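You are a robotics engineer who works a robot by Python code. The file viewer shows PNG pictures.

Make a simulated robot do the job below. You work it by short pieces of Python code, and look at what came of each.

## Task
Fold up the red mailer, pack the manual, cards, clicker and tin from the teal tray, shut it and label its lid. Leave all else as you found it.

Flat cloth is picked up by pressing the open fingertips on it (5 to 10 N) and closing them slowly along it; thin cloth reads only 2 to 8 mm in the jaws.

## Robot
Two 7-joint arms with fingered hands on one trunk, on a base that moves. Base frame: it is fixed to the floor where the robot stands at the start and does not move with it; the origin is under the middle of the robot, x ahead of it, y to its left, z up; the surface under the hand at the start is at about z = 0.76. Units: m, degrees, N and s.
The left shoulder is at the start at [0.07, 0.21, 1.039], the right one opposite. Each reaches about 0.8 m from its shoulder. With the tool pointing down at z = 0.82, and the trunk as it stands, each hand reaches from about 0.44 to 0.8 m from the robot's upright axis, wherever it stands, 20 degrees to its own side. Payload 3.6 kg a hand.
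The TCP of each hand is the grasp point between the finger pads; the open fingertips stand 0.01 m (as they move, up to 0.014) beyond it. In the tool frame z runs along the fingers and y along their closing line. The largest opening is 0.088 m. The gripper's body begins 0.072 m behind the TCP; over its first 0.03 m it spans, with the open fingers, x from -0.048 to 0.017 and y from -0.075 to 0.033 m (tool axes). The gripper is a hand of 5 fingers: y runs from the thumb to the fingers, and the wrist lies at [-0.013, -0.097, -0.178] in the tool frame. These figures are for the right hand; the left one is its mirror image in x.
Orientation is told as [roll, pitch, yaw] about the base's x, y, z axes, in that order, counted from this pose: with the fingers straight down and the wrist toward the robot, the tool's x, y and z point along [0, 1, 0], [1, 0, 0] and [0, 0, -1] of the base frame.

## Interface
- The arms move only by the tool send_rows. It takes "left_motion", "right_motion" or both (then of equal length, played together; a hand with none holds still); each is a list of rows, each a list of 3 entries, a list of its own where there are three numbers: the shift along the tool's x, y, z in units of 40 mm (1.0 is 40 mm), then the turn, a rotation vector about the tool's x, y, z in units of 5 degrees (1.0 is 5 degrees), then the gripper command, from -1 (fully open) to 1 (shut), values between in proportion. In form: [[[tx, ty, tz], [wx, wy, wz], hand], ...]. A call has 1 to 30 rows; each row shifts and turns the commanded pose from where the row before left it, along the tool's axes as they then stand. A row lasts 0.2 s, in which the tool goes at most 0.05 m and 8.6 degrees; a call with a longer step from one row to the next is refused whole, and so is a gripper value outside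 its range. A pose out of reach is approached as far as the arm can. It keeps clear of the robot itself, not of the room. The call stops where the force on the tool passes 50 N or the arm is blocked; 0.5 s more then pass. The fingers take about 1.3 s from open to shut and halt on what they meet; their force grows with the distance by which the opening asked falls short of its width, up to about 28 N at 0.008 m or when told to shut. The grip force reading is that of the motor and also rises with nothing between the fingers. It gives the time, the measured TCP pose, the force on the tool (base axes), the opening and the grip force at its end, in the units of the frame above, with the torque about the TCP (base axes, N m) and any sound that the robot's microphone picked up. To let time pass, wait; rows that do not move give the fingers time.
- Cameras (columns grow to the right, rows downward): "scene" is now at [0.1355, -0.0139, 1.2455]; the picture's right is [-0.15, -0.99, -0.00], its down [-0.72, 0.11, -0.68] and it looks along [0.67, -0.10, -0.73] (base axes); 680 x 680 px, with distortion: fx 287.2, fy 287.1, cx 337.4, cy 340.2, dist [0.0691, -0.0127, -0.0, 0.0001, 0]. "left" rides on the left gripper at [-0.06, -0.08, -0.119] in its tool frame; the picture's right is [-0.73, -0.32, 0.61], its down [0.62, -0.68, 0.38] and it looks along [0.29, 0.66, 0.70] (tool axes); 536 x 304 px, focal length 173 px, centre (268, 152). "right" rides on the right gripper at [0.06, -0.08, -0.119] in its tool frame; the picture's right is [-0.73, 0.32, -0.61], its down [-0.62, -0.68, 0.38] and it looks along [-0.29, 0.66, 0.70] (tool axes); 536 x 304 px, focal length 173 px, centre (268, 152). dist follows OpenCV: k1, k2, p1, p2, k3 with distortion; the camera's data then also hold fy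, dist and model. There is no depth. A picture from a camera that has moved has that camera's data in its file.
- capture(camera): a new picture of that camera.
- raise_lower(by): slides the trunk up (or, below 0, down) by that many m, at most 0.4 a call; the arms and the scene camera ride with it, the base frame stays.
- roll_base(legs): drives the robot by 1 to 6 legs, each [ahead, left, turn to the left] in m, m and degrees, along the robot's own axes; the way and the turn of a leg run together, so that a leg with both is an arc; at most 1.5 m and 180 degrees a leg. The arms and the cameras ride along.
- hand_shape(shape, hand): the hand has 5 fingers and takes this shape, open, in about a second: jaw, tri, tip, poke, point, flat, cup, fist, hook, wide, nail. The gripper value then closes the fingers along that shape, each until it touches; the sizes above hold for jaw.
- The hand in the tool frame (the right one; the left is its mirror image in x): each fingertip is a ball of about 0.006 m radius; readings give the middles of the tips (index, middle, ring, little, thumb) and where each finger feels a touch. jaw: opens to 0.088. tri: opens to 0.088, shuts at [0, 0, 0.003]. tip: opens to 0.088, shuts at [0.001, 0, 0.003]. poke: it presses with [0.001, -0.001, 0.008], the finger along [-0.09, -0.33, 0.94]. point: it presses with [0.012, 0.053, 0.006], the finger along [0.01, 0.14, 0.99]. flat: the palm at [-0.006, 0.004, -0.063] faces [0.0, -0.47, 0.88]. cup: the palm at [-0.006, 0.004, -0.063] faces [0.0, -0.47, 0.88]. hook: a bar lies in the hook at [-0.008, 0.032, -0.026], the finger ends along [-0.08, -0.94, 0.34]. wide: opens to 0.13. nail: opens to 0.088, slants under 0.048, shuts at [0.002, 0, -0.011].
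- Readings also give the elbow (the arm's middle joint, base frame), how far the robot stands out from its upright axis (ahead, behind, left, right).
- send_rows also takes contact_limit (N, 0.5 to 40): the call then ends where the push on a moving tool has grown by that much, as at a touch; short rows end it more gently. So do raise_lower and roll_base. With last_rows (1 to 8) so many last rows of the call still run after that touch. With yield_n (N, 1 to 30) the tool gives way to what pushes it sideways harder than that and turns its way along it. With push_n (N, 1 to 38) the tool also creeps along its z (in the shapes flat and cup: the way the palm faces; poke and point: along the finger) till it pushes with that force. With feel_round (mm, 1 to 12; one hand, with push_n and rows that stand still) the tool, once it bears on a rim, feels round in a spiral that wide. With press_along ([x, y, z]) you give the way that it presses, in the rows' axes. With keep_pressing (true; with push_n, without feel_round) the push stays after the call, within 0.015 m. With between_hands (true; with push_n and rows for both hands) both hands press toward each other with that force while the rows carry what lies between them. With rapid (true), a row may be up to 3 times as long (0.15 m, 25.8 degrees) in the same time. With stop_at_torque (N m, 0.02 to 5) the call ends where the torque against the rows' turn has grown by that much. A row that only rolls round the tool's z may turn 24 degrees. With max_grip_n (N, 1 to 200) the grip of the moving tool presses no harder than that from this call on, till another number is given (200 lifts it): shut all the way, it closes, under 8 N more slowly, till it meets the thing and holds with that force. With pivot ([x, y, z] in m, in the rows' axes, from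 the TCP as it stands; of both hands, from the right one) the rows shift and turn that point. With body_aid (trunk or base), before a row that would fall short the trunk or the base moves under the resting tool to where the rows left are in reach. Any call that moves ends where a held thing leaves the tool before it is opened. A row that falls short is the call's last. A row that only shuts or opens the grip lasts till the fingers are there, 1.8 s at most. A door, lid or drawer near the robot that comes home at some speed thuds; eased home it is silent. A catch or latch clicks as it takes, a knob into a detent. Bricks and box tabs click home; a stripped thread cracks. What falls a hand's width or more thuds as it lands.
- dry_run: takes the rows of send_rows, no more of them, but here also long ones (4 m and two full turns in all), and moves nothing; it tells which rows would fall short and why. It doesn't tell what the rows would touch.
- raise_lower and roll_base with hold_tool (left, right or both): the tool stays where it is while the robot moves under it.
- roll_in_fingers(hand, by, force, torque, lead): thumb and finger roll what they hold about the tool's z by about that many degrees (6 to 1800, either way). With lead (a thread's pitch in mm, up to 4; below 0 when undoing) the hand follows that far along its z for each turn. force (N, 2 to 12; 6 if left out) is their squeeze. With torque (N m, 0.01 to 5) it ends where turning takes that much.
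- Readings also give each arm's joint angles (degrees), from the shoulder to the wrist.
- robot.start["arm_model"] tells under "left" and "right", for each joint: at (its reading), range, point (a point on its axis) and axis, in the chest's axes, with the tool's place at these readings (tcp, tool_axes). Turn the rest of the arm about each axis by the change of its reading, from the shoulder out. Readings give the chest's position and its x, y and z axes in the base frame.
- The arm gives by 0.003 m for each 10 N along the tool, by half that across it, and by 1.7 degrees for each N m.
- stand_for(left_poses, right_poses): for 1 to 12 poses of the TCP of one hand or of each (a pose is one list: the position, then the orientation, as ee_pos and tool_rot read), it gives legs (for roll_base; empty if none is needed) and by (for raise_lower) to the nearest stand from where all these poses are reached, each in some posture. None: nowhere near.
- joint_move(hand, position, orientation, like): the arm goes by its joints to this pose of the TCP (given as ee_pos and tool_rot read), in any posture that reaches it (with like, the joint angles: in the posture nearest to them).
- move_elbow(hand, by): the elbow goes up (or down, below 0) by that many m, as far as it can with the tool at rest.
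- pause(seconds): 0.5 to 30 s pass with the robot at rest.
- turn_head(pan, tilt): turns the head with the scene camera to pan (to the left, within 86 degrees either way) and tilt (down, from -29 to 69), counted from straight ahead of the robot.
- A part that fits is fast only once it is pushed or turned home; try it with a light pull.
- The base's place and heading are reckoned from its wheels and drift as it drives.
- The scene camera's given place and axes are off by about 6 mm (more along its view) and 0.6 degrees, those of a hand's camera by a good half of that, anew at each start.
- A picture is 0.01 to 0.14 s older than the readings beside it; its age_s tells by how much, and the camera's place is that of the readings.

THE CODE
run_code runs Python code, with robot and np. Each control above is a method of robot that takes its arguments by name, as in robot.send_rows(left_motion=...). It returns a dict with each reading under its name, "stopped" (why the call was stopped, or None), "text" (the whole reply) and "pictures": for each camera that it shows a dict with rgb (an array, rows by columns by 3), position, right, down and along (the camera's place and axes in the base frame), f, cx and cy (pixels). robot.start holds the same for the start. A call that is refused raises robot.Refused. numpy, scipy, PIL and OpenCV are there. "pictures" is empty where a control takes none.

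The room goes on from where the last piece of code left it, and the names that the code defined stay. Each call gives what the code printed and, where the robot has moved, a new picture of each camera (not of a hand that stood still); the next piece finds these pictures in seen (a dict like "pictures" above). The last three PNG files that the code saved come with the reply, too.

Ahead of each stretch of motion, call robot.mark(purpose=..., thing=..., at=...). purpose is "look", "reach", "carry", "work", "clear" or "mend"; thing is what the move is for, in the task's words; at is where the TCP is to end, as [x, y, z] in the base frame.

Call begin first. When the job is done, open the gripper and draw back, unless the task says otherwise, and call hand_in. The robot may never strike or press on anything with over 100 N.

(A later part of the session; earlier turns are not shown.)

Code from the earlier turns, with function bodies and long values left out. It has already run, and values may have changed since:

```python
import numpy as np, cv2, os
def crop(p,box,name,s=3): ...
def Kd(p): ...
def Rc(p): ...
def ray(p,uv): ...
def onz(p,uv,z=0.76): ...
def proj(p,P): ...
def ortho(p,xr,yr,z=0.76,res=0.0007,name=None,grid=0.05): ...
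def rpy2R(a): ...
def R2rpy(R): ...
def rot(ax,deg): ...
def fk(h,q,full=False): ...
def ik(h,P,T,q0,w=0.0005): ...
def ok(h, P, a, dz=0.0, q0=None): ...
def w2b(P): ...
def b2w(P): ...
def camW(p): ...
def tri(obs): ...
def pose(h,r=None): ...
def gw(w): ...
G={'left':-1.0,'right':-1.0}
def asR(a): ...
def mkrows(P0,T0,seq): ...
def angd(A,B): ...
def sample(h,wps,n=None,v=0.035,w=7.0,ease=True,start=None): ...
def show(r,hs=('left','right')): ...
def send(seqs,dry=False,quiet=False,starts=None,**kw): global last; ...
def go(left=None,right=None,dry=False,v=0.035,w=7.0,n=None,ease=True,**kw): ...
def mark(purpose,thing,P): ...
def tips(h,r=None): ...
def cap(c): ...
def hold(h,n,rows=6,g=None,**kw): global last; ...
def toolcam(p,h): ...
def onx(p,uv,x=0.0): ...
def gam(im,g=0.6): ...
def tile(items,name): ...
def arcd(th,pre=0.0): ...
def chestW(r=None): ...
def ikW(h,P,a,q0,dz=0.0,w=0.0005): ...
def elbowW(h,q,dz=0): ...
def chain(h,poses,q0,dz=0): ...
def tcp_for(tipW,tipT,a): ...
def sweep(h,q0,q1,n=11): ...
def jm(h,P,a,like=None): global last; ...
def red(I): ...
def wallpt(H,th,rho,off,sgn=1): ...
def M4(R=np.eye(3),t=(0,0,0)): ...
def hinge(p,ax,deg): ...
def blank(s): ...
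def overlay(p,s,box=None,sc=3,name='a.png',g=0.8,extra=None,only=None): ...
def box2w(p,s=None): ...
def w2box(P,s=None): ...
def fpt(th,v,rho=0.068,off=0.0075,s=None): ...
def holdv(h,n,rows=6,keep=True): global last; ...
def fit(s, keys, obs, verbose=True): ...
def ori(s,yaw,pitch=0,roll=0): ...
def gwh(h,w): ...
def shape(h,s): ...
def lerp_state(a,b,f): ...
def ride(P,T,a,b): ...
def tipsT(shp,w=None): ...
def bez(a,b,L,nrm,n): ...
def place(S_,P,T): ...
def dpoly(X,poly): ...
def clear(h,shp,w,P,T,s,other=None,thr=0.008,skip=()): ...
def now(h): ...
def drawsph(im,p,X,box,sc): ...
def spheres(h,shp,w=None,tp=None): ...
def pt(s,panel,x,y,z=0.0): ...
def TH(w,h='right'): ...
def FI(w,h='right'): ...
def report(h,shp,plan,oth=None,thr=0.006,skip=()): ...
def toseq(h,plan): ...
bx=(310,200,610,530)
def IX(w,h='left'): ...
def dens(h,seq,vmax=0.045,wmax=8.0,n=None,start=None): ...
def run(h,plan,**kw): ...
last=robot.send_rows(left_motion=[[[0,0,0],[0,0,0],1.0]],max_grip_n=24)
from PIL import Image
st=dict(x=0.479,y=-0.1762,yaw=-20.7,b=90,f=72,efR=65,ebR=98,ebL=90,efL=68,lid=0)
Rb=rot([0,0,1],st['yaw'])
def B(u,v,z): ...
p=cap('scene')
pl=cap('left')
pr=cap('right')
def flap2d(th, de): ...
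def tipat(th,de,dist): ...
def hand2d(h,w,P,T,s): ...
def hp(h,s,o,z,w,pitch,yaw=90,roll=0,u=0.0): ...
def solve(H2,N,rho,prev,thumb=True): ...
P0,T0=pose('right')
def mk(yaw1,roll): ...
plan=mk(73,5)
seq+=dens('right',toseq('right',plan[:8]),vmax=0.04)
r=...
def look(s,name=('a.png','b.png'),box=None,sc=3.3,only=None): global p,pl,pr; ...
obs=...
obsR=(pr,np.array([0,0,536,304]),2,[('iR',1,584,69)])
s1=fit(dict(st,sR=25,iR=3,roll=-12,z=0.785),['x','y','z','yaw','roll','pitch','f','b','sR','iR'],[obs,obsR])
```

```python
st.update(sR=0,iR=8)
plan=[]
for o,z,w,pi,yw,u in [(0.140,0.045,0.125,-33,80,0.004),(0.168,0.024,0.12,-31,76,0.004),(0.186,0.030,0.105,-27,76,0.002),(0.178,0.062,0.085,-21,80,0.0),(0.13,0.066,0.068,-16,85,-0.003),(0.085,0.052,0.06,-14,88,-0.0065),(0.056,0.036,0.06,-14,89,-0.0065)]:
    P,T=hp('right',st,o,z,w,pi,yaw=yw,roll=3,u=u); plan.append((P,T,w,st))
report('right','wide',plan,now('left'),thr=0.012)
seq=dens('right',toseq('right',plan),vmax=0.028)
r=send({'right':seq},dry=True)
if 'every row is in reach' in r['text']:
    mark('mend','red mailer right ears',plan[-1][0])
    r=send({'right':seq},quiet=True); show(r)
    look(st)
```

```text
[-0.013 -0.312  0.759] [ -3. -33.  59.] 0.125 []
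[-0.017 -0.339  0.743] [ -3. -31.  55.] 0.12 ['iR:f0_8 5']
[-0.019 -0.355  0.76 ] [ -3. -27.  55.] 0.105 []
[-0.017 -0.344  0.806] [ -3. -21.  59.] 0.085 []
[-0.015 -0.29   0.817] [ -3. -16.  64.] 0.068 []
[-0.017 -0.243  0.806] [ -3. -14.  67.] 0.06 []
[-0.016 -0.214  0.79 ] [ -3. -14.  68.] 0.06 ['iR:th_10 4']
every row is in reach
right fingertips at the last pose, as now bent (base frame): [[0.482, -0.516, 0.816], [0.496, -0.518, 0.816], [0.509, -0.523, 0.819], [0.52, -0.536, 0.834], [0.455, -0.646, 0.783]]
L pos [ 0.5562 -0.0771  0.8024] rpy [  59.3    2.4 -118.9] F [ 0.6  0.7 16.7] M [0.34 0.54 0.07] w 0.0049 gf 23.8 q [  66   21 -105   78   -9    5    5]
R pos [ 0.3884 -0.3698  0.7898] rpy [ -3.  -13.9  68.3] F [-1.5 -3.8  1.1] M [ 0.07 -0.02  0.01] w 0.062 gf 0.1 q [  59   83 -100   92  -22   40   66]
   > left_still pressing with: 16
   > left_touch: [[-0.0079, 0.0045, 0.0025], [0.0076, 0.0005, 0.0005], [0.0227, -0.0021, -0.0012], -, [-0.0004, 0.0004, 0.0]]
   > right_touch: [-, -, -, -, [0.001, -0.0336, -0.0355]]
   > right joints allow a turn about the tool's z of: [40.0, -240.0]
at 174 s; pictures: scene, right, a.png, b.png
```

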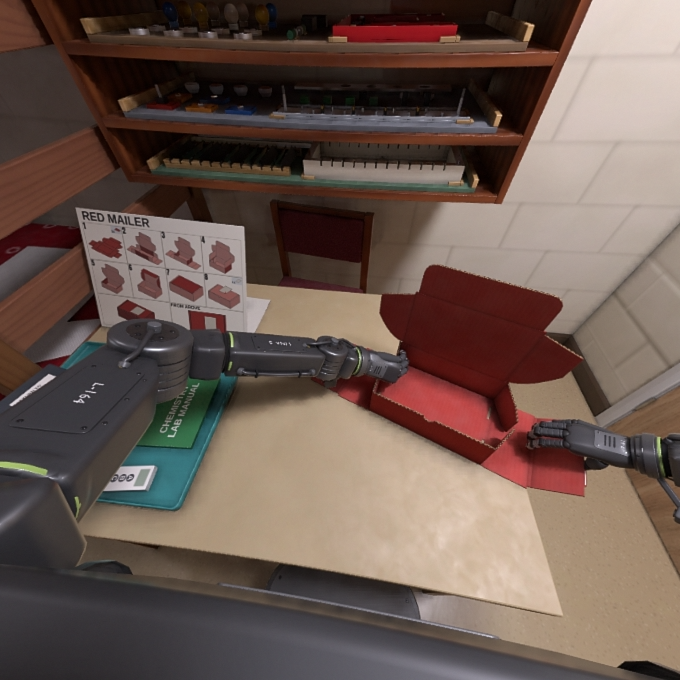

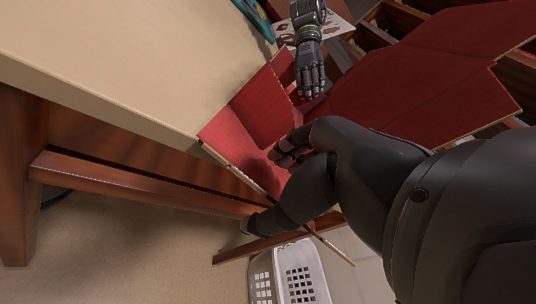

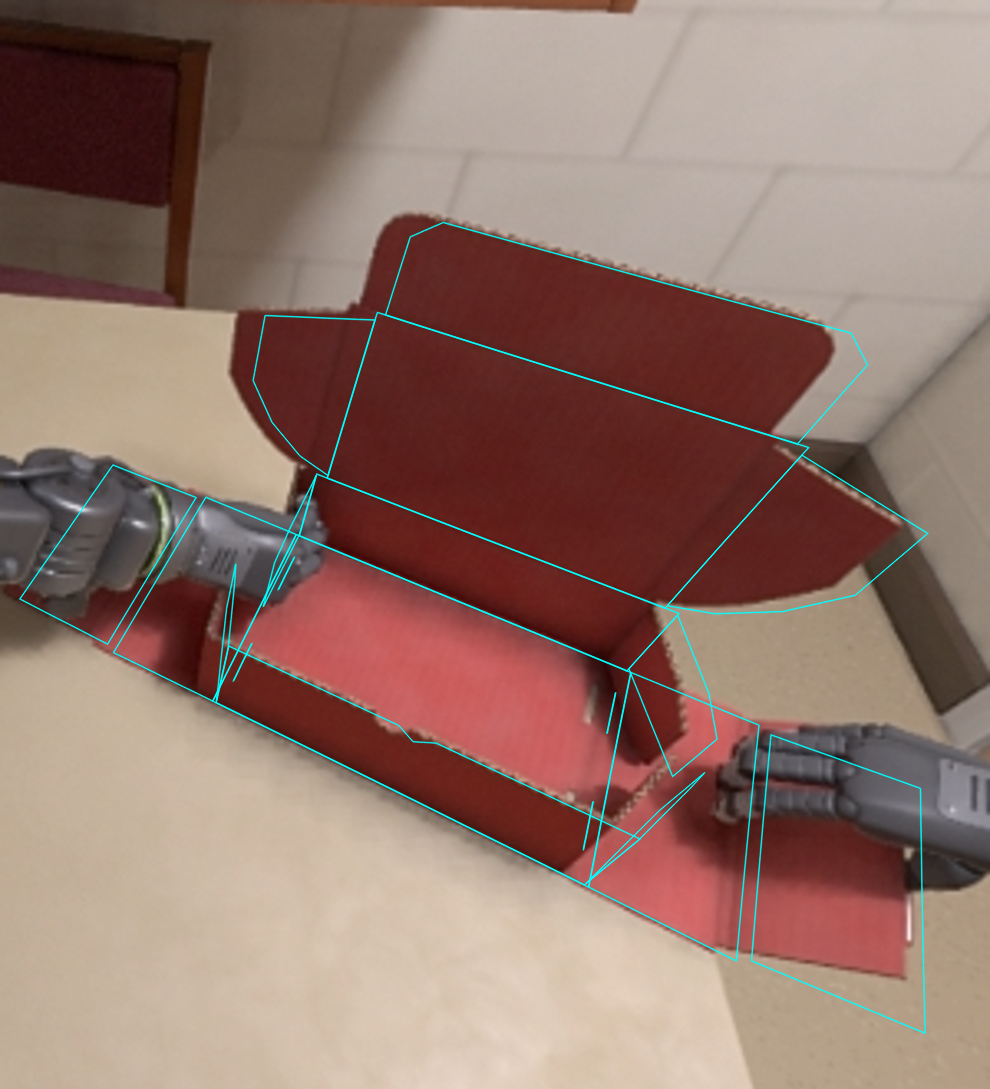

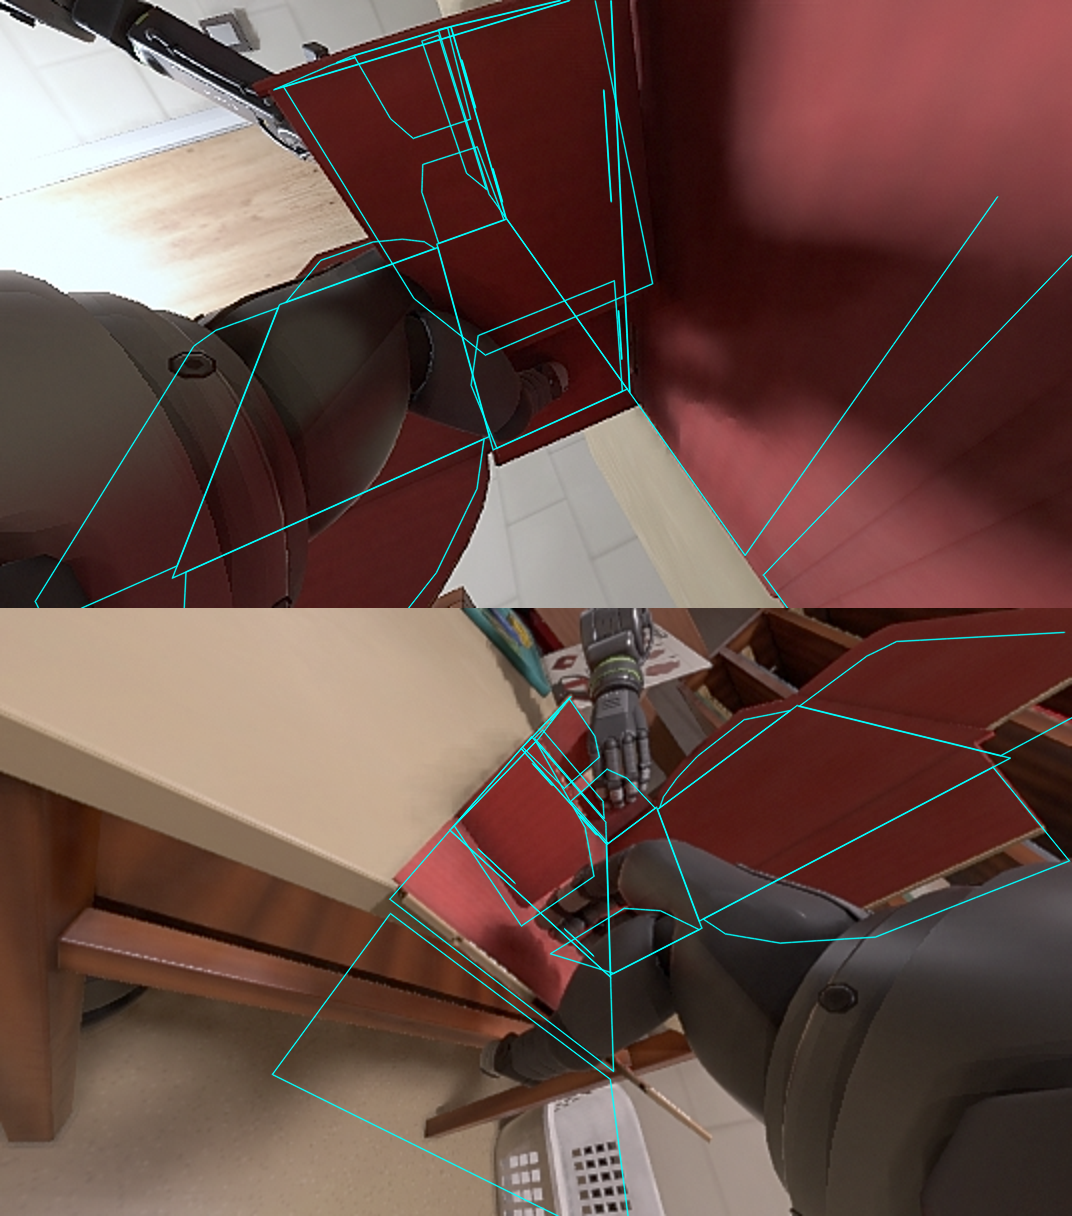

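```python
obs=(p,np.array(bx),3.3,[('f',1,213,635),('f',5,612,820),('base',1,565,872),('base',0,198,690),('b',1,303,465),('b',2,657,603),('lid',1,355,305),('lid',2,778,448),('sR',1,717,948),('iR',1,905,977),('base',2,612,655),('efR',2,676,757),('ebR',2,685,735)])
obsR=(pr,np.array([0,0,536,304]),2,[('sR',1,393,274),('iR',2,710,532),('base',1,450,212)])
obsL=(pl,np.array([0,0,536,304]),2,[('base',3,640,407),('b',1,498,465)])
st=fit(dict(st,sR=0,iR=45),['x','y','yaw','f','b','sR','iR','efR','ebR'],[obs,obsR,obsL])
overlay(p,st,bx,3.3,'a.png')
Image.fromarray(np.vstack([overlay(pl,st,None,2,None),overlay(pr,st,None,2,None)])).save('b.png')
for h in('left','right'):
    P,T=pose(h); print(h,np.round(w2box(P,st),4),[np.round(w2box(P+T@np.array(t),st),4) for t in last[h+'_touch'] if t is not None and len(np.atleast_1d(t))==3])
print([np.round(w2box(P+T@np.array(t),st),4) for t in last['right_fingertips']], np.round([w2box(x,st) for x in blank(st)['iR'][1]],4))
Image.fromarray(gam(pr['rgb'],0.7)).crop((180,40,400,290)).resize((1100,1250),Image.BICUBIC).save('c.png')
```

```text
{'x': 0.4822, 'y': -0.165, 'yaw': -20.9624, 'b': 90.8082, 'f': 94.3192, 'efR': 67.1572, 'ebR': 65.5707, 'ebL': 90, 'efL': 72, 'lid': 0, 'sR': -1.1644, 'iR': 45.4401} res [ 0.1 -0.7  1.3  0.8  0.4  2.  -0.5  1.  -0.7  1.3  0.4  1.7  0.4  1.5
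  1.2 -0.8 -2.   1.4 -1.2  1.5  0.2  3.5 -0.6  0.8  0.  -0.5  1.8  0.9
  0.9  0.3  2.   0.4  0.6  0.7 -0.3  1.8]
left [0.0376 0.1086 0.8024] [array([0.0352, 0.1047, 0.7941]), array([0.0418, 0.1072, 0.8087]), array([0.0483, 0.1084, 0.8226]), array([0.0374, 0.1082, 0.802 ])]
right [-0.0144 -0.2248  0.7898] [array([-0.0178, -0.2659,  0.8161])]
[array([-0.0188, -0.1892,  0.7942]), array([-0.0048, -0.1891,  0.7962]), array([ 0.0091, -0.1898,  0.8004]), array([ 0.0213, -0.1928,  0.8112]), array([-0.0151, -0.2626,  0.7793])] [[-0.077  -0.207   0.7625]
 [-0.075  -0.2614  0.8155]
 [ 0.075  -0.2614  0.8155]
 [ 0.077  -0.207   0.7625]]
at 174 s; pictures: a.png, b.png, c.png
```

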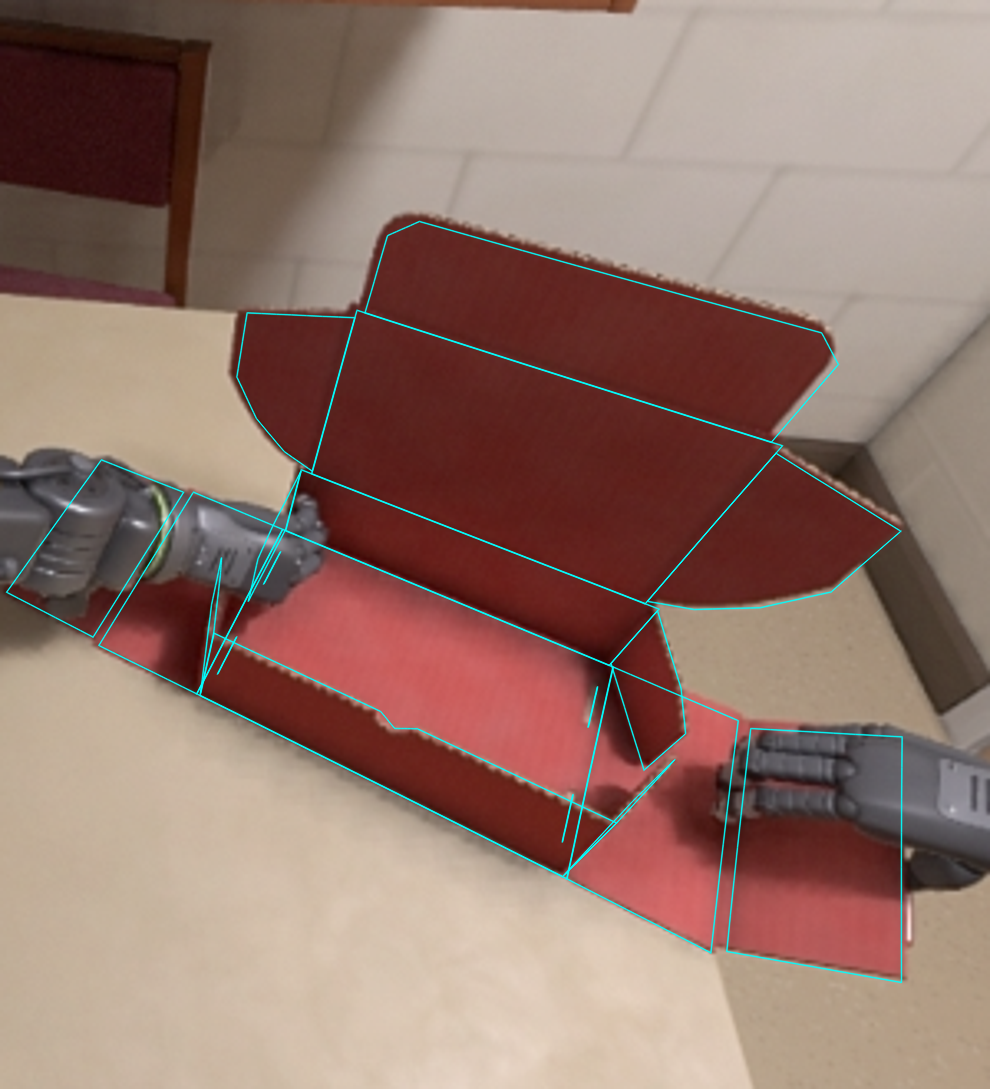

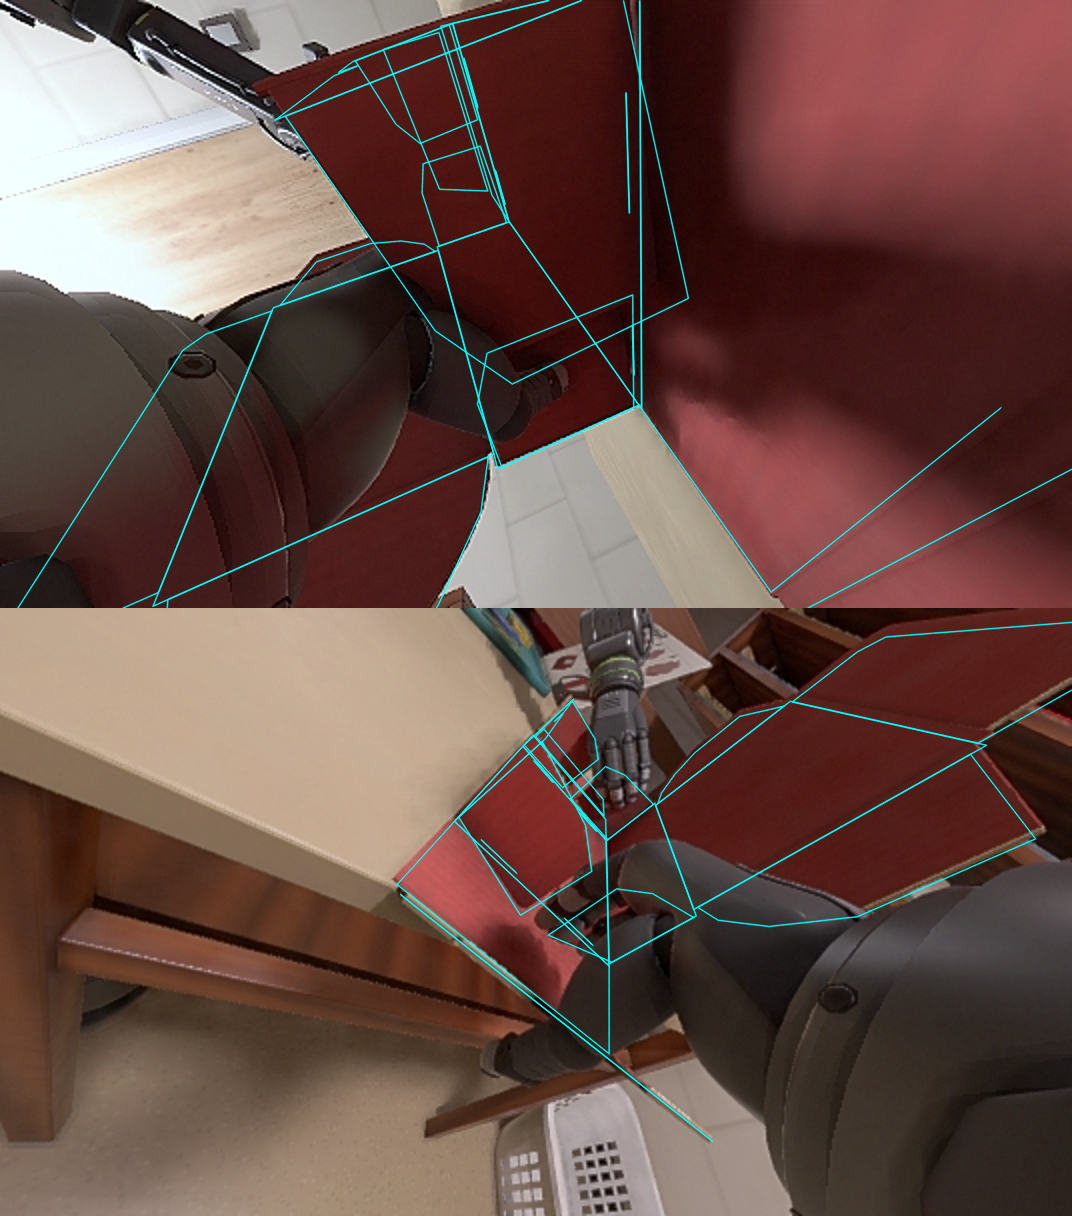

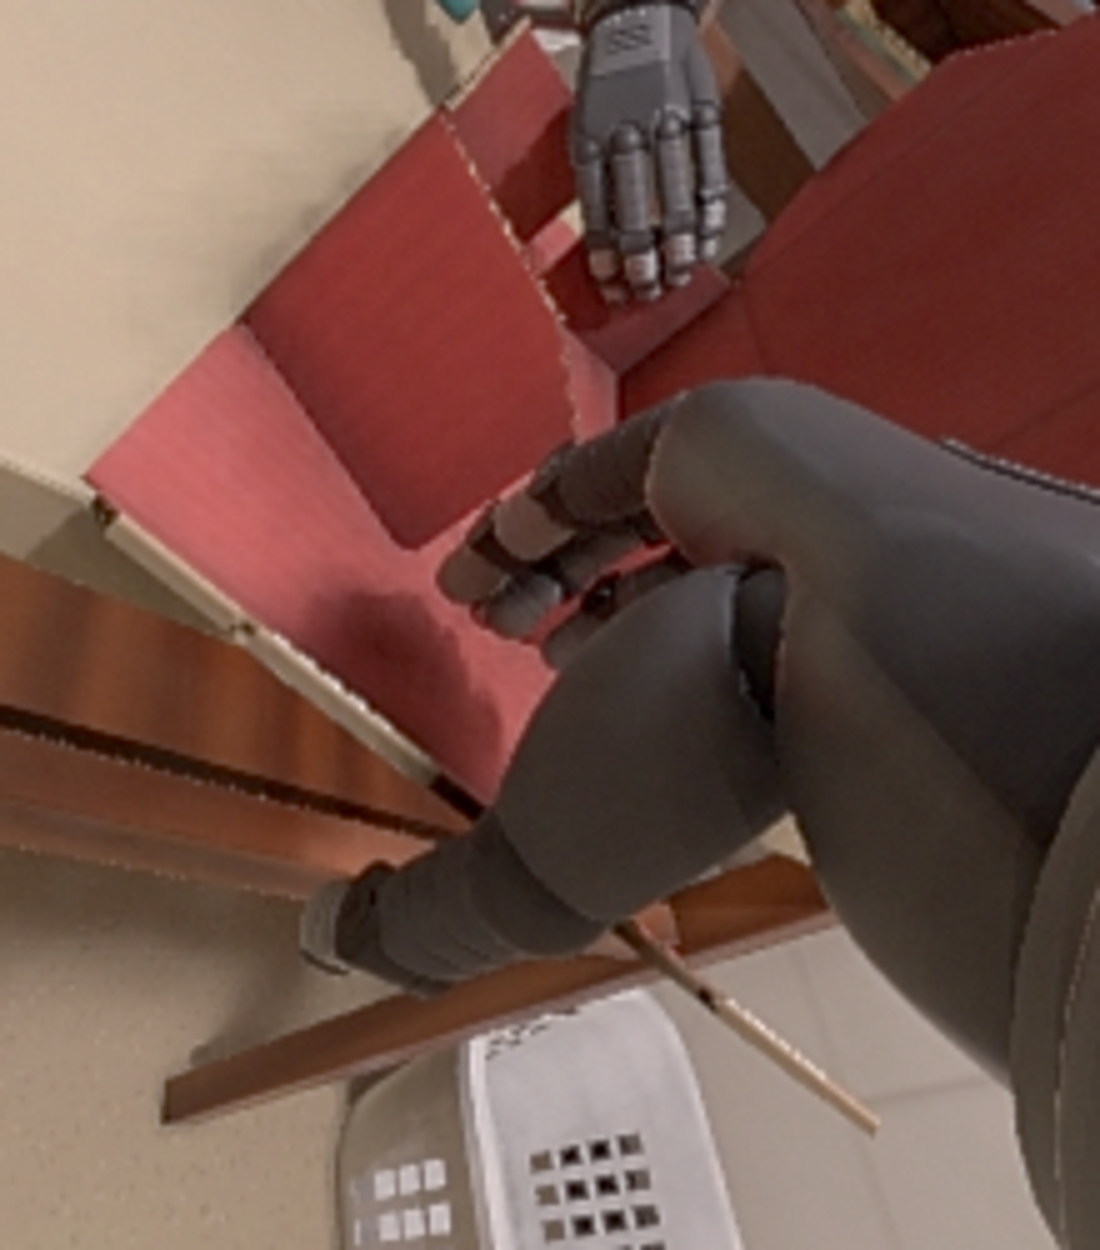

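```python
st.update(f=92,b=91.5,sR=0,ebL=105,efL=88)
Rb=rot([0,0,1],st['yaw'])
plan=[]
for o,z,w,pi,yw,u,s in [(0.067,0.036,0.085,-12,90,-0.005,dict(iR=38)),(0.066,0.039,0.110,-3,93,-0.006,dict(iR=34)),(0.062,0.041,0.125,7,96,-0.007,dict(iR=34)),(0.050,0.041,0.125,15,98,-0.007,dict(iR=34)),
     (0.020,0.041,0.125,15,99,-0.007,dict(iR=34,efR=82,ebR=82)),(-0.010,0.041,0.125,14,99,-0.007,dict(iR=34,efR=105,ebR=105)),(-0.031,0.041,0.125,12,99,-0.007,dict(iR=34,efR=122,ebR=122)),
     (-0.031,0.041,0.125,12,99,-0.007,dict(iR=34,efR=122,ebR=122)),
     (0.0,0.048,0.125,12,97,-0.007,dict(iR=34,efR=100,ebR=100)),(0.032,0.062,0.125,9,94,-0.005,dict(iR=34,efR=80,ebR=80))]:
    P,T=hp('right',st,o,z,w,pi,yaw=yw,roll=3,u=u); plan.append((P,T,w,dict(st,**s)))
report('right','wide',plan,now('left'),thr=0.012)
seq=dens('right',toseq('right',plan),vmax=0.016,wmax=6)
r=send({'right':seq},dry=True)
if 'every row is in reach' in r['text']:
    mark('work','red mailer long walls',pose('left')[0])
    holdv('left',25,rows=3)
    mark('work','red mailer right ears',plan[-1][0])
    r=send({'right':seq},quiet=True); show(r)
    look(dict(st,iR=34,efR=90,ebR=90))
```

```text
[-0.014 -0.237  0.788] [ -3. -12.  69.] 0.085 []
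[-0.011 -0.249  0.79 ] [-3. -3. 72.] 0.11 []
[-0.008 -0.254  0.799] [-3.  7. 75.] 0.125 []
[-0.006 -0.242  0.809] [-3. 15. 77.] 0.125 []
[-0.005 -0.212  0.809] [-3. 15. 78.] 0.125 ['efR:f1_7 5', 'ebR:f2_6 5']
[-0.005 -0.182  0.808] [-3. 14. 78.] 0.125 ['efR:f0_7 3', 'ebR:f3_7 2']
[-0.004 -0.161  0.805] [-3. 12. 78.] 0.125 ['efR:f0_7 1', 'ebR:f3_7 2']
[-0.004 -0.161  0.805] [-3. 12. 78.] 0.125 ['efR:f0_7 1', 'ebR:f3_7 2']
[-0.007 -0.192  0.812] [-3. 12. 76.] 0.125 ['efR:f0_7 7', 'ebR:f3_7 9']
[-0.009 -0.224  0.823] [-3.  9. 73.] 0.125 []
every row is in reach
right fingertips at the last pose, as now bent (base frame): [[0.479, -0.546, 0.814], [0.493, -0.547, 0.815], [0.506, -0.549, 0.819], [0.519, -0.548, 0.83], [0.471, -0.618, 0.827]]
L pos [ 0.5571 -0.0769  0.8013] rpy [  59.3    2.2 -118.8] F [ 2.3  2.2 26.3] M [0.45 0.73 0.06] w 0.0049 gf 24.4 q [  66   21 -104   77   -9    5    5]
   > left_mean force: [1.56, 1.27, 21.6]
   > left_still pressing with: 25
   > left_touch: [[-0.008, 0.0037, 0.0015], [0.0073, 0.0011, 0.0017], [0.0222, -0.0021, -0.0015], -, [-0.0013, -0.0006, -0.0001]]
   > right_mean force: [-1.2, -4.08, 1.26]
   > right_touch: [-, -, -, -, [0.0018, -0.0316, -0.0349]]
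   > left joints allow a turn about the tool's z of: [50.0, -100.0]
L pos [ 0.5562 -0.0768  0.8005] rpy [  59.3    2.2 -118.8] F [ 0.1 -0.1 23.9] M [0.41 0.77 0.04] w 0.005 gf 24.0 q [  66   21 -104   77   -9    5    5]
R pos [ 0.3991 -0.3709  0.8228] rpy [-2.7  8.9 73.1] F [ 0.6 -0.3  0.1] M [0.02 0.03 0.03] w 0.1251 gf 0.0 q [  75   82 -104  103  -71   46  113]
   > left_still pressing with: 25
   > left_touch: [[-0.008, 0.0039, 0.002], [0.0063, 0.0013, 0.0014], [0.0219, -0.0022, -0.0019], -, [-0.0012, -0.0005, 0.0002]]
   > right joints allow a turn about the tool's z of: [30.0, -100.0]
at 179 s; pictures: scene, right, a.png, b.png
```

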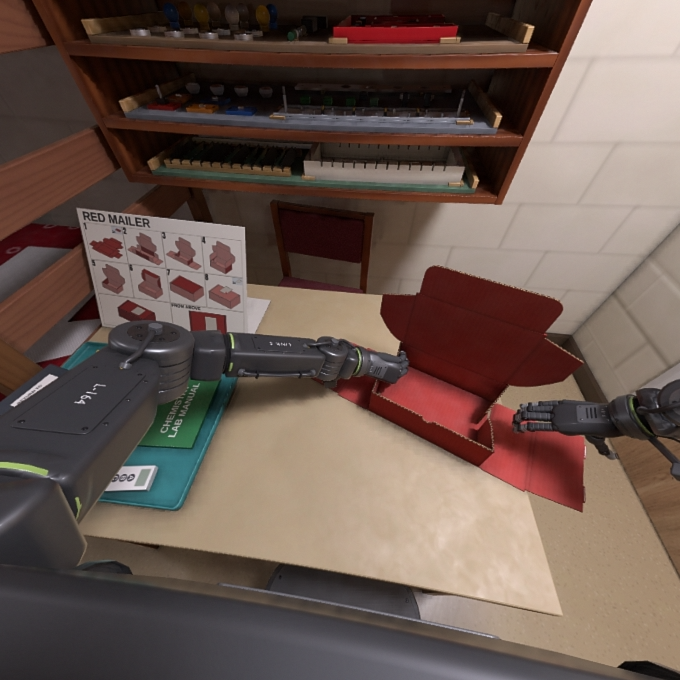

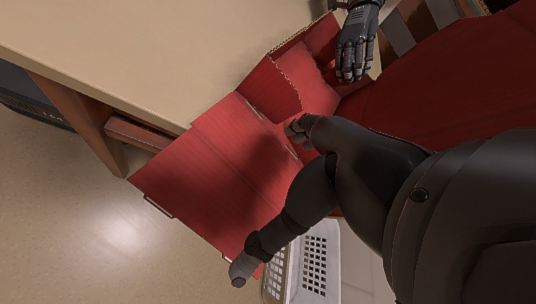

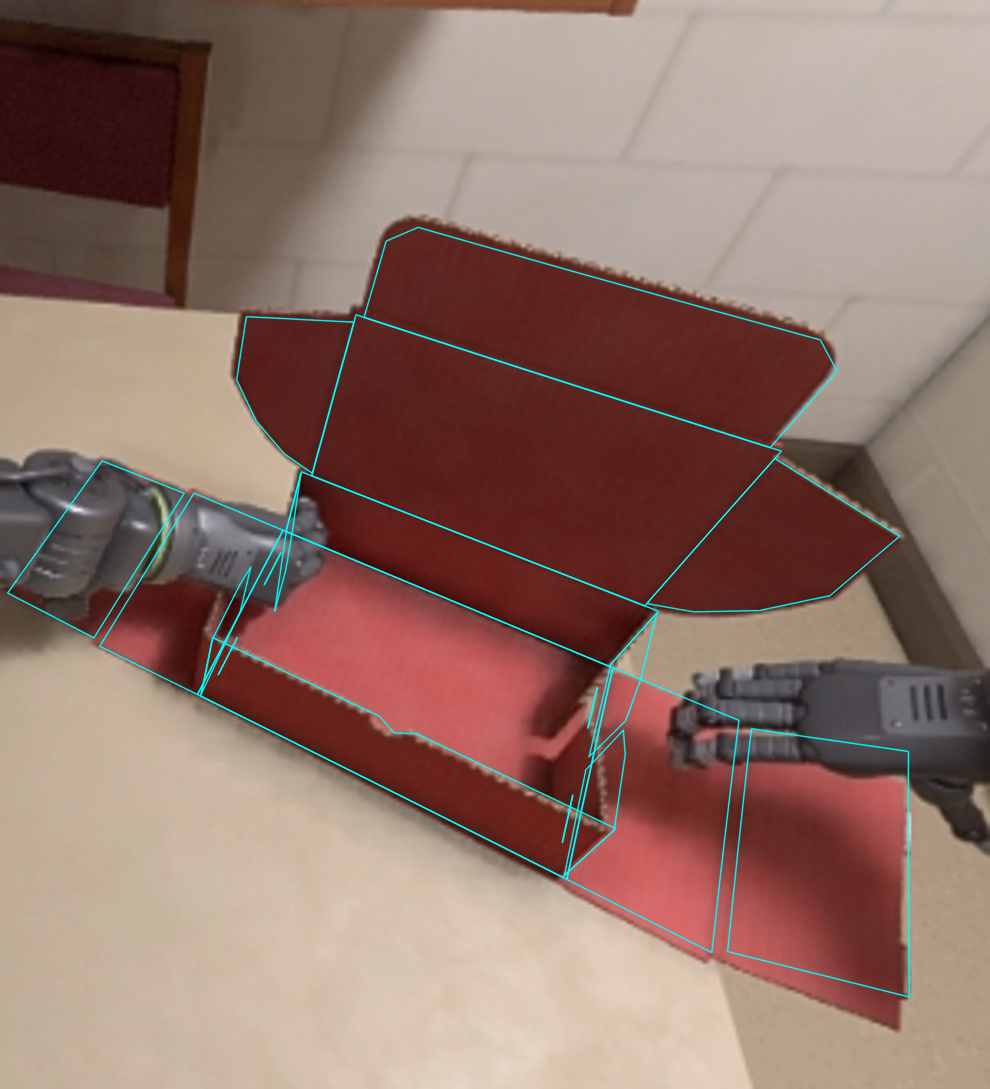

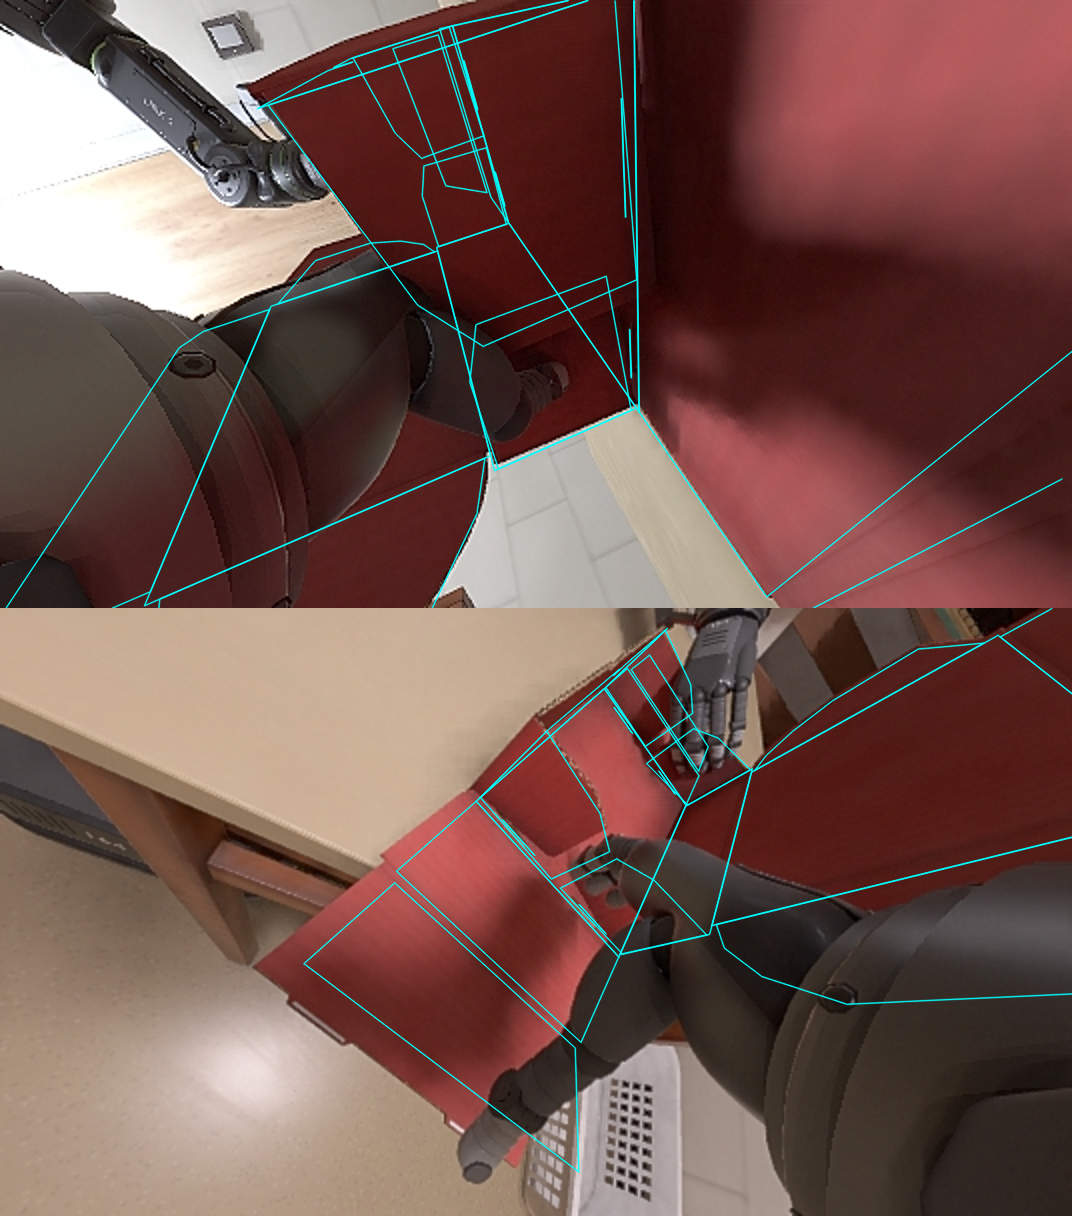

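```python
obs=(p,np.array(bx),3.3,[('base',1,560,882),('sR',1,708,962),('iR',1,898,1030),('f',5,607,828),('b',2,657,607),('base',2,610,670),('f',1,210,637),('b',1,303,470)])
obsR=(pr,np.array([0,0,536,304]),2,[('base',1,473,182),('sR',1,382,252),('iR',1,252,359),('f',5,537,109),('f',1,663,17),('base',3,685,197),('b',1,752,162)])
sS=fit(st,['x','y','yaw','f','b','iR'],[obs]); sH=fit(st,['x','y','yaw','f','b','iR'],[obsR])
st=fit(st,['x','y','yaw','f','b','iR'],[obs,obsR]); st.update(efR=110,ebR=120)
_sph=spheres
def spheres(h,shp,w=None,tp=None):
    S_,N=_sph(h,shp,w,tp)
    t=tipsT(shp,w) if tp is None else np.array(tp)*([1,1,1] if h=='right' else [-1,1,1])
    if shp=='point': return S_,N
    for i,x in enumerate((0.008,-0.008,-0.024,-0.039)):
        k0=np.array([x,0.025-0.003*(i==3),-0.060-0.003*(i==3)]); d=t[i]-k0; L=np.linalg.norm(d); l=0.0395 if i<3 else 0.034
        n=np.array([0,d[2],-d[1]]); n/=np.linalg.norm(n); pip=k0+d/2+n*np.sqrt(max(0,l*l-L*L/4))
        pts=np.vstack([np.linspace(k0,pip,5),np.linspace(pip,t[i],5)[1:]])
        if h=='left': pts[:,0]*=-1
        S_[9*i:9*i+9,:3]=pts
    return S_,N
plan=[]
for o,z,w,pi,yw,s in [(0.10,0.062,0.125,-6,88,{}),(0.160,0.050,0.125,-20,80,{}),(0.188,0.016,0.125,-27,74,{}),(0.186,-0.022,0.125,-30,70,{}),(0.158,-0.037,0.125,-32,70,{}),(0.118,-0.034,0.125,-33,73,{}),
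      (0.096,-0.010,0.125,-34,78,dict(sR=12)),(0.080,0.015,0.125,-34,83,dict(sR=25)),(0.062,0.037,0.125,-34,87,dict(sR=39)),(0.045,0.050,0.12,-34,90,dict(sR=53)),(0.026,0.060,0.115,-32,90,dict(sR=72)),(0.007,0.064,0.11,-30,90,dict(sR=90))]:
    P,T=hp('right',st,o,z,w,pi,yaw=yw,roll=3,u=-0.002); plan.append((P,T,w,dict(st,**s)))
report('right','wide',plan,now('left'),thr=0.012)
seq=dens('right',toseq('right',plan[:6]),vmax=0.04); n1=len(seq)
seq+=dens('right',toseq('right',plan[6:]),vmax=0.018,start=seq[-1][:2])
r=send({'right':seq},dry=True); print(len(seq))
```

```text
{'x': 0.4792, 'y': -0.1622, 'yaw': -21.4523, 'b': 86.6155, 'f': 94.1931, 'efR': 67.1572, 'ebR': 65.5707, 'ebL': 105, 'efL': 88, 'lid': 0, 'sR': 0, 'iR': 13.2054} res [ 0.3  0.7 -0.6 -0.8 -0.2 -0.2  1.   0.4  0.   0.4 -0.   0.7 -0.2 -0.4
 -0.4 -0.8]
{'x': 0.4772, 'y': -0.1653, 'yaw': -22.3541, 'b': 90.0621, 'f': 91.4565, 'efR': 67.1572, 'ebR': 65.5707, 'ebL': 105, 'efL': 88, 'lid': 0, 'sR': 0, 'iR': 20.0124} res [-2.6  1.1  0.3 -0.8  0.6  0.4  0.6 -1.   1.2  0.4 -0.5  0.2 -0.2  0.1]
{'x': 0.4776, 'y': -0.1629, 'yaw': -22.0995, 'b': 86.9382, 'f': 92.5088, 'efR': 67.1572, 'ebR': 65.5707, 'ebL': 105, 'efL': 88, 'lid': 0, 'sR': 0, 'iR': 16.4146} res [ 0.1  2.  -0.7  1.   0.8  1.6  0.7  2.8  0.9  1.9  0.7  2.  -0.5  0.4
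  0.4 -0.3 -1.8  0.3  1.9 -1.7  2.4  1.2  2.4 -0.6  1.6  0.3 -0.5 -0.7
  0.7  0.8]
[-0.013 -0.289  0.805] [-3. -6. 66.] 0.125 []
[-0.021 -0.341  0.777] [ -3. -20.  58.] 0.125 []
[-0.026 -0.362  0.736] [ -3. -27.  52.] 0.125 []
[-0.028 -0.356  0.695] [ -3. -30.  48.] 0.125 []
[-0.028 -0.327  0.678] [ -3. -32.  48.] 0.125 []
[-0.025 -0.287  0.68 ] [ -3. -33.  51.] 0.125 []
[-0.021 -0.266  0.704] [ -3. -34.  56.] 0.125 ['iR:f0_4 9']
[-0.017 -0.252  0.729] [ -3. -34.  61.] 0.125 ['sR:f0_7 11', 'iR:f0_4 5']
[-0.013 -0.235  0.751] [ -3. -34.  65.] 0.125 ['sR:f0_7 2', 'iR:f0_6 2']
[-0.011 -0.217  0.766] [ -3. -34.  68.] 0.12 ['sR:f1_8 -1', 'iR:f0_6 0']
[-0.011 -0.198  0.781] [ -3. -32.  68.] 0.115 ['sR:f0_8 -1', 'iR:f0_6 5']
[-0.011 -0.179  0.789] [ -3. -30.  68.] 0.11 ['sR:f0_8 -0', 'iR:f0_6 10']
every row is in reach
right fingertips at the last pose, as now bent (base frame): [[0.482, -0.48, 0.832], [0.496, -0.482, 0.832], [0.509, -0.487, 0.835], [0.519, -0.504, 0.849], [0.457, -0.596, 0.765]]
18
at 179 s; pictures: scene
```

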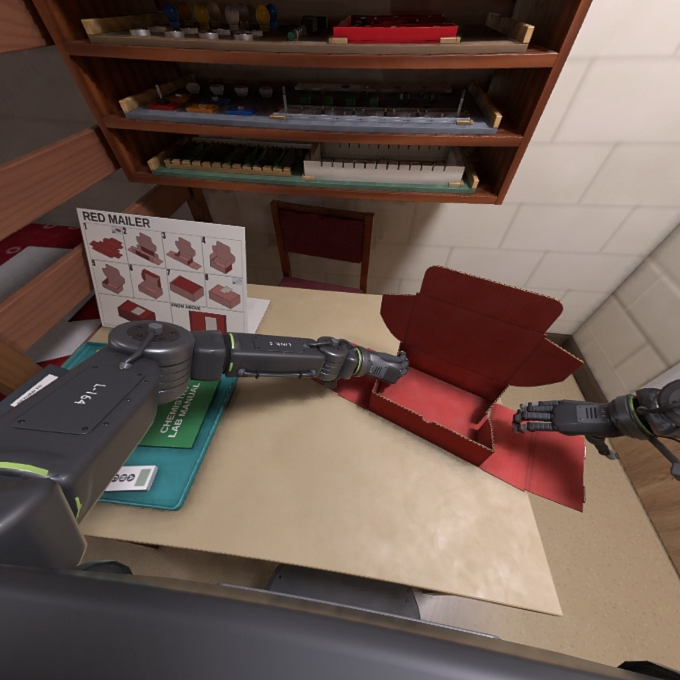

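```python
mark('reach','red mailer right side flap',plan[5][0])
r=send({'right':seq[:n1]},quiet=True)
if not r['stopped']:
    mark('work','red mailer right side flap',plan[-1][0])
    r=send({'right':seq[n1:]},quiet=True)
show(r)
st.update(b=90.5,f=92)
look(dict(st,sR=88,iR=16))
```

```text
L pos [ 0.5559 -0.0766  0.8019] rpy [  59.4    2.2 -118.8] F [ 1.3  2.2 23.9] M [ 0.33  0.66 -0.04] w 0.005 gf 23.8 q [  66   21 -104   77   -9    6    5]
R pos [ 0.4005 -0.3255  0.7915] rpy [ -2.7 -30.2  67.8] F [-2.9 -5.5 -0.7] M [ 0.17 -0.09 -0.05] w 0.1119 gf 0.1 q [  64   76 -115   87   10   48   40]
   > left_still pressing with: 25
   > left_touch: [[-0.0086, 0.0035, 0.002], [0.0073, 0.0009, 0.0013], [0.0222, -0.0022, -0.0024], -, [-0.0014, 0.0, 0.0005]]
   > right_touch: [[0.0087, 0.0621, 0.0003], [-0.0075, 0.0623, 0.0006], [-0.0197, 0.0643, -0.001], -, -]
   > right joints allow a turn about the tool's z of: [50.0, -230.0]
at 184 s; pictures: scene, right, a.png, b.png
```

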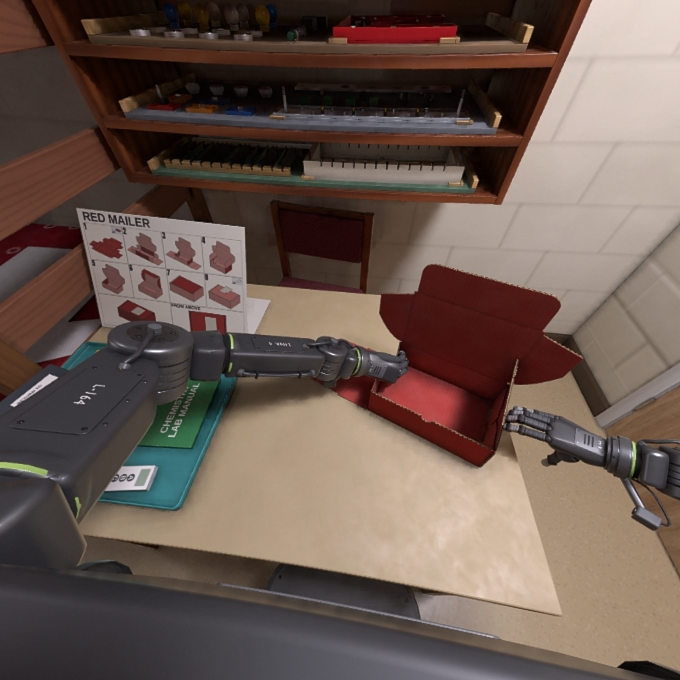

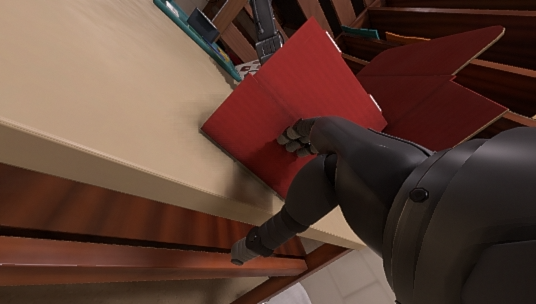

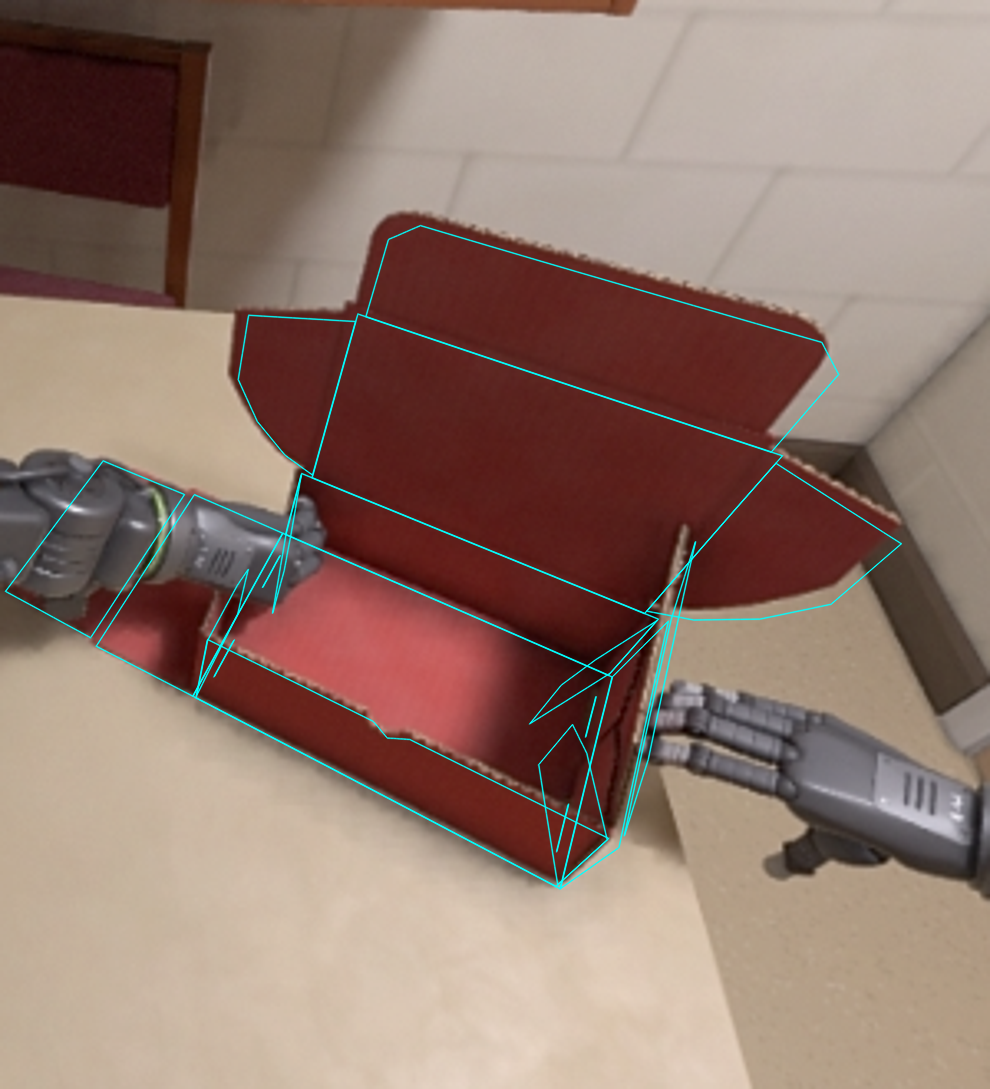

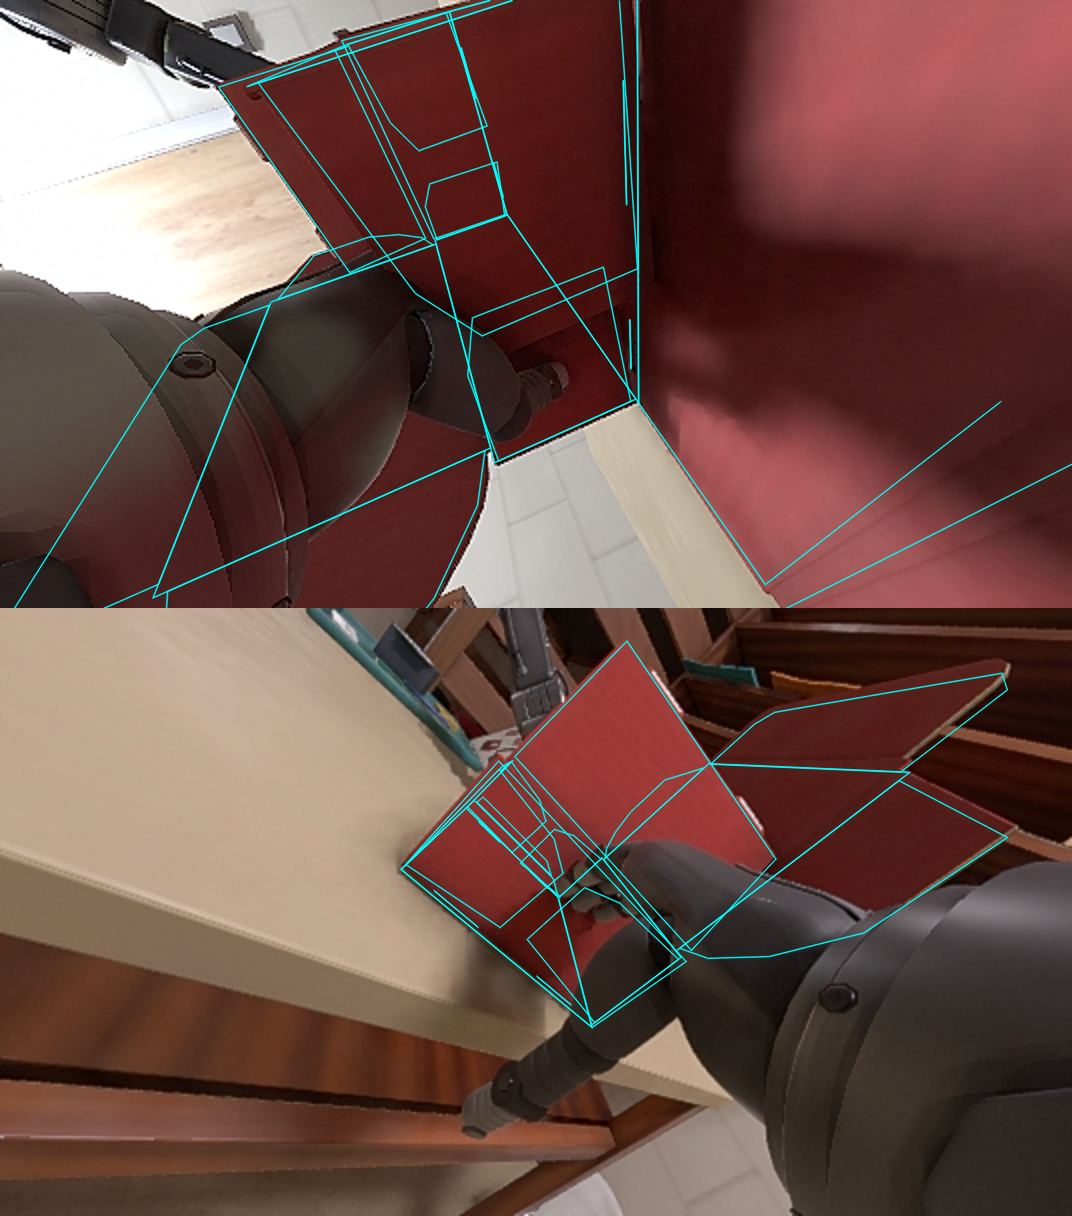

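```python
ims=[cap('scene')['rgb'].astype(float) for _ in range(4)]
avg=np.mean(ims,0).astype(np.uint8)
Image.fromarray(gam(avg,0.55)).crop((440,345,560,480)).resize((1080,1215),Image.LANCZOS).save('a.png')
P,T=pose('right'); print([np.round(w2box(P+T@np.array(t),st),4) for t in last['right_touch'] if t is not None and len(np.atleast_1d(t))==3])
obs=(p,np.array(bx),3.3,[('base',1,558,882),('f',5,603,825),('f',1,207,635),('b',1,300,468),('iR',2,685,528),('lid',1,350,305),('lid',2,775,440)])
obsR=(pr,np.array([0,0,536,304]),2,[('base',1,401,256),('iR',1,627,32),('iR',2,773,250)])
s1=fit(dict(st,sR=90,iR=14),['x','y','yaw','f','b','iR','sR'],[obs,obsR])
print([np.round(w2box(P+T@np.array(t),s1),4) for t in last['right_touch'] if t is not None and len(np.atleast_1d(t))==3])
```

```text
[array([-0.0188, -0.1256,  0.8221]), array([-0.0026, -0.1257,  0.8226]), array([ 0.0095, -0.125 ,  0.8255])]
{'x': 0.4783, 'y': -0.1592, 'yaw': -21.536, 'b': 88.4284, 'f': 96.0292, 'efR': 110, 'ebR': 120, 'ebL': 105, 'efL': 88, 'lid': 0, 'sR': 96.1088, 'iR': 0.0005} res [-0.9  0.9  0.4  0.3 -0.5 -0.6 -1.3  0.6  0.4  2.3  1.2 -0.1 -0.4  0.2
  1.   2.   0.   0.5 -0.4 -1.4]
[array([-0.0193, -0.1291,  0.8221]), array([-0.0031, -0.1293,  0.8226]), array([ 0.009 , -0.1288,  0.8255])]
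at 184 s; pictures: a.png
```

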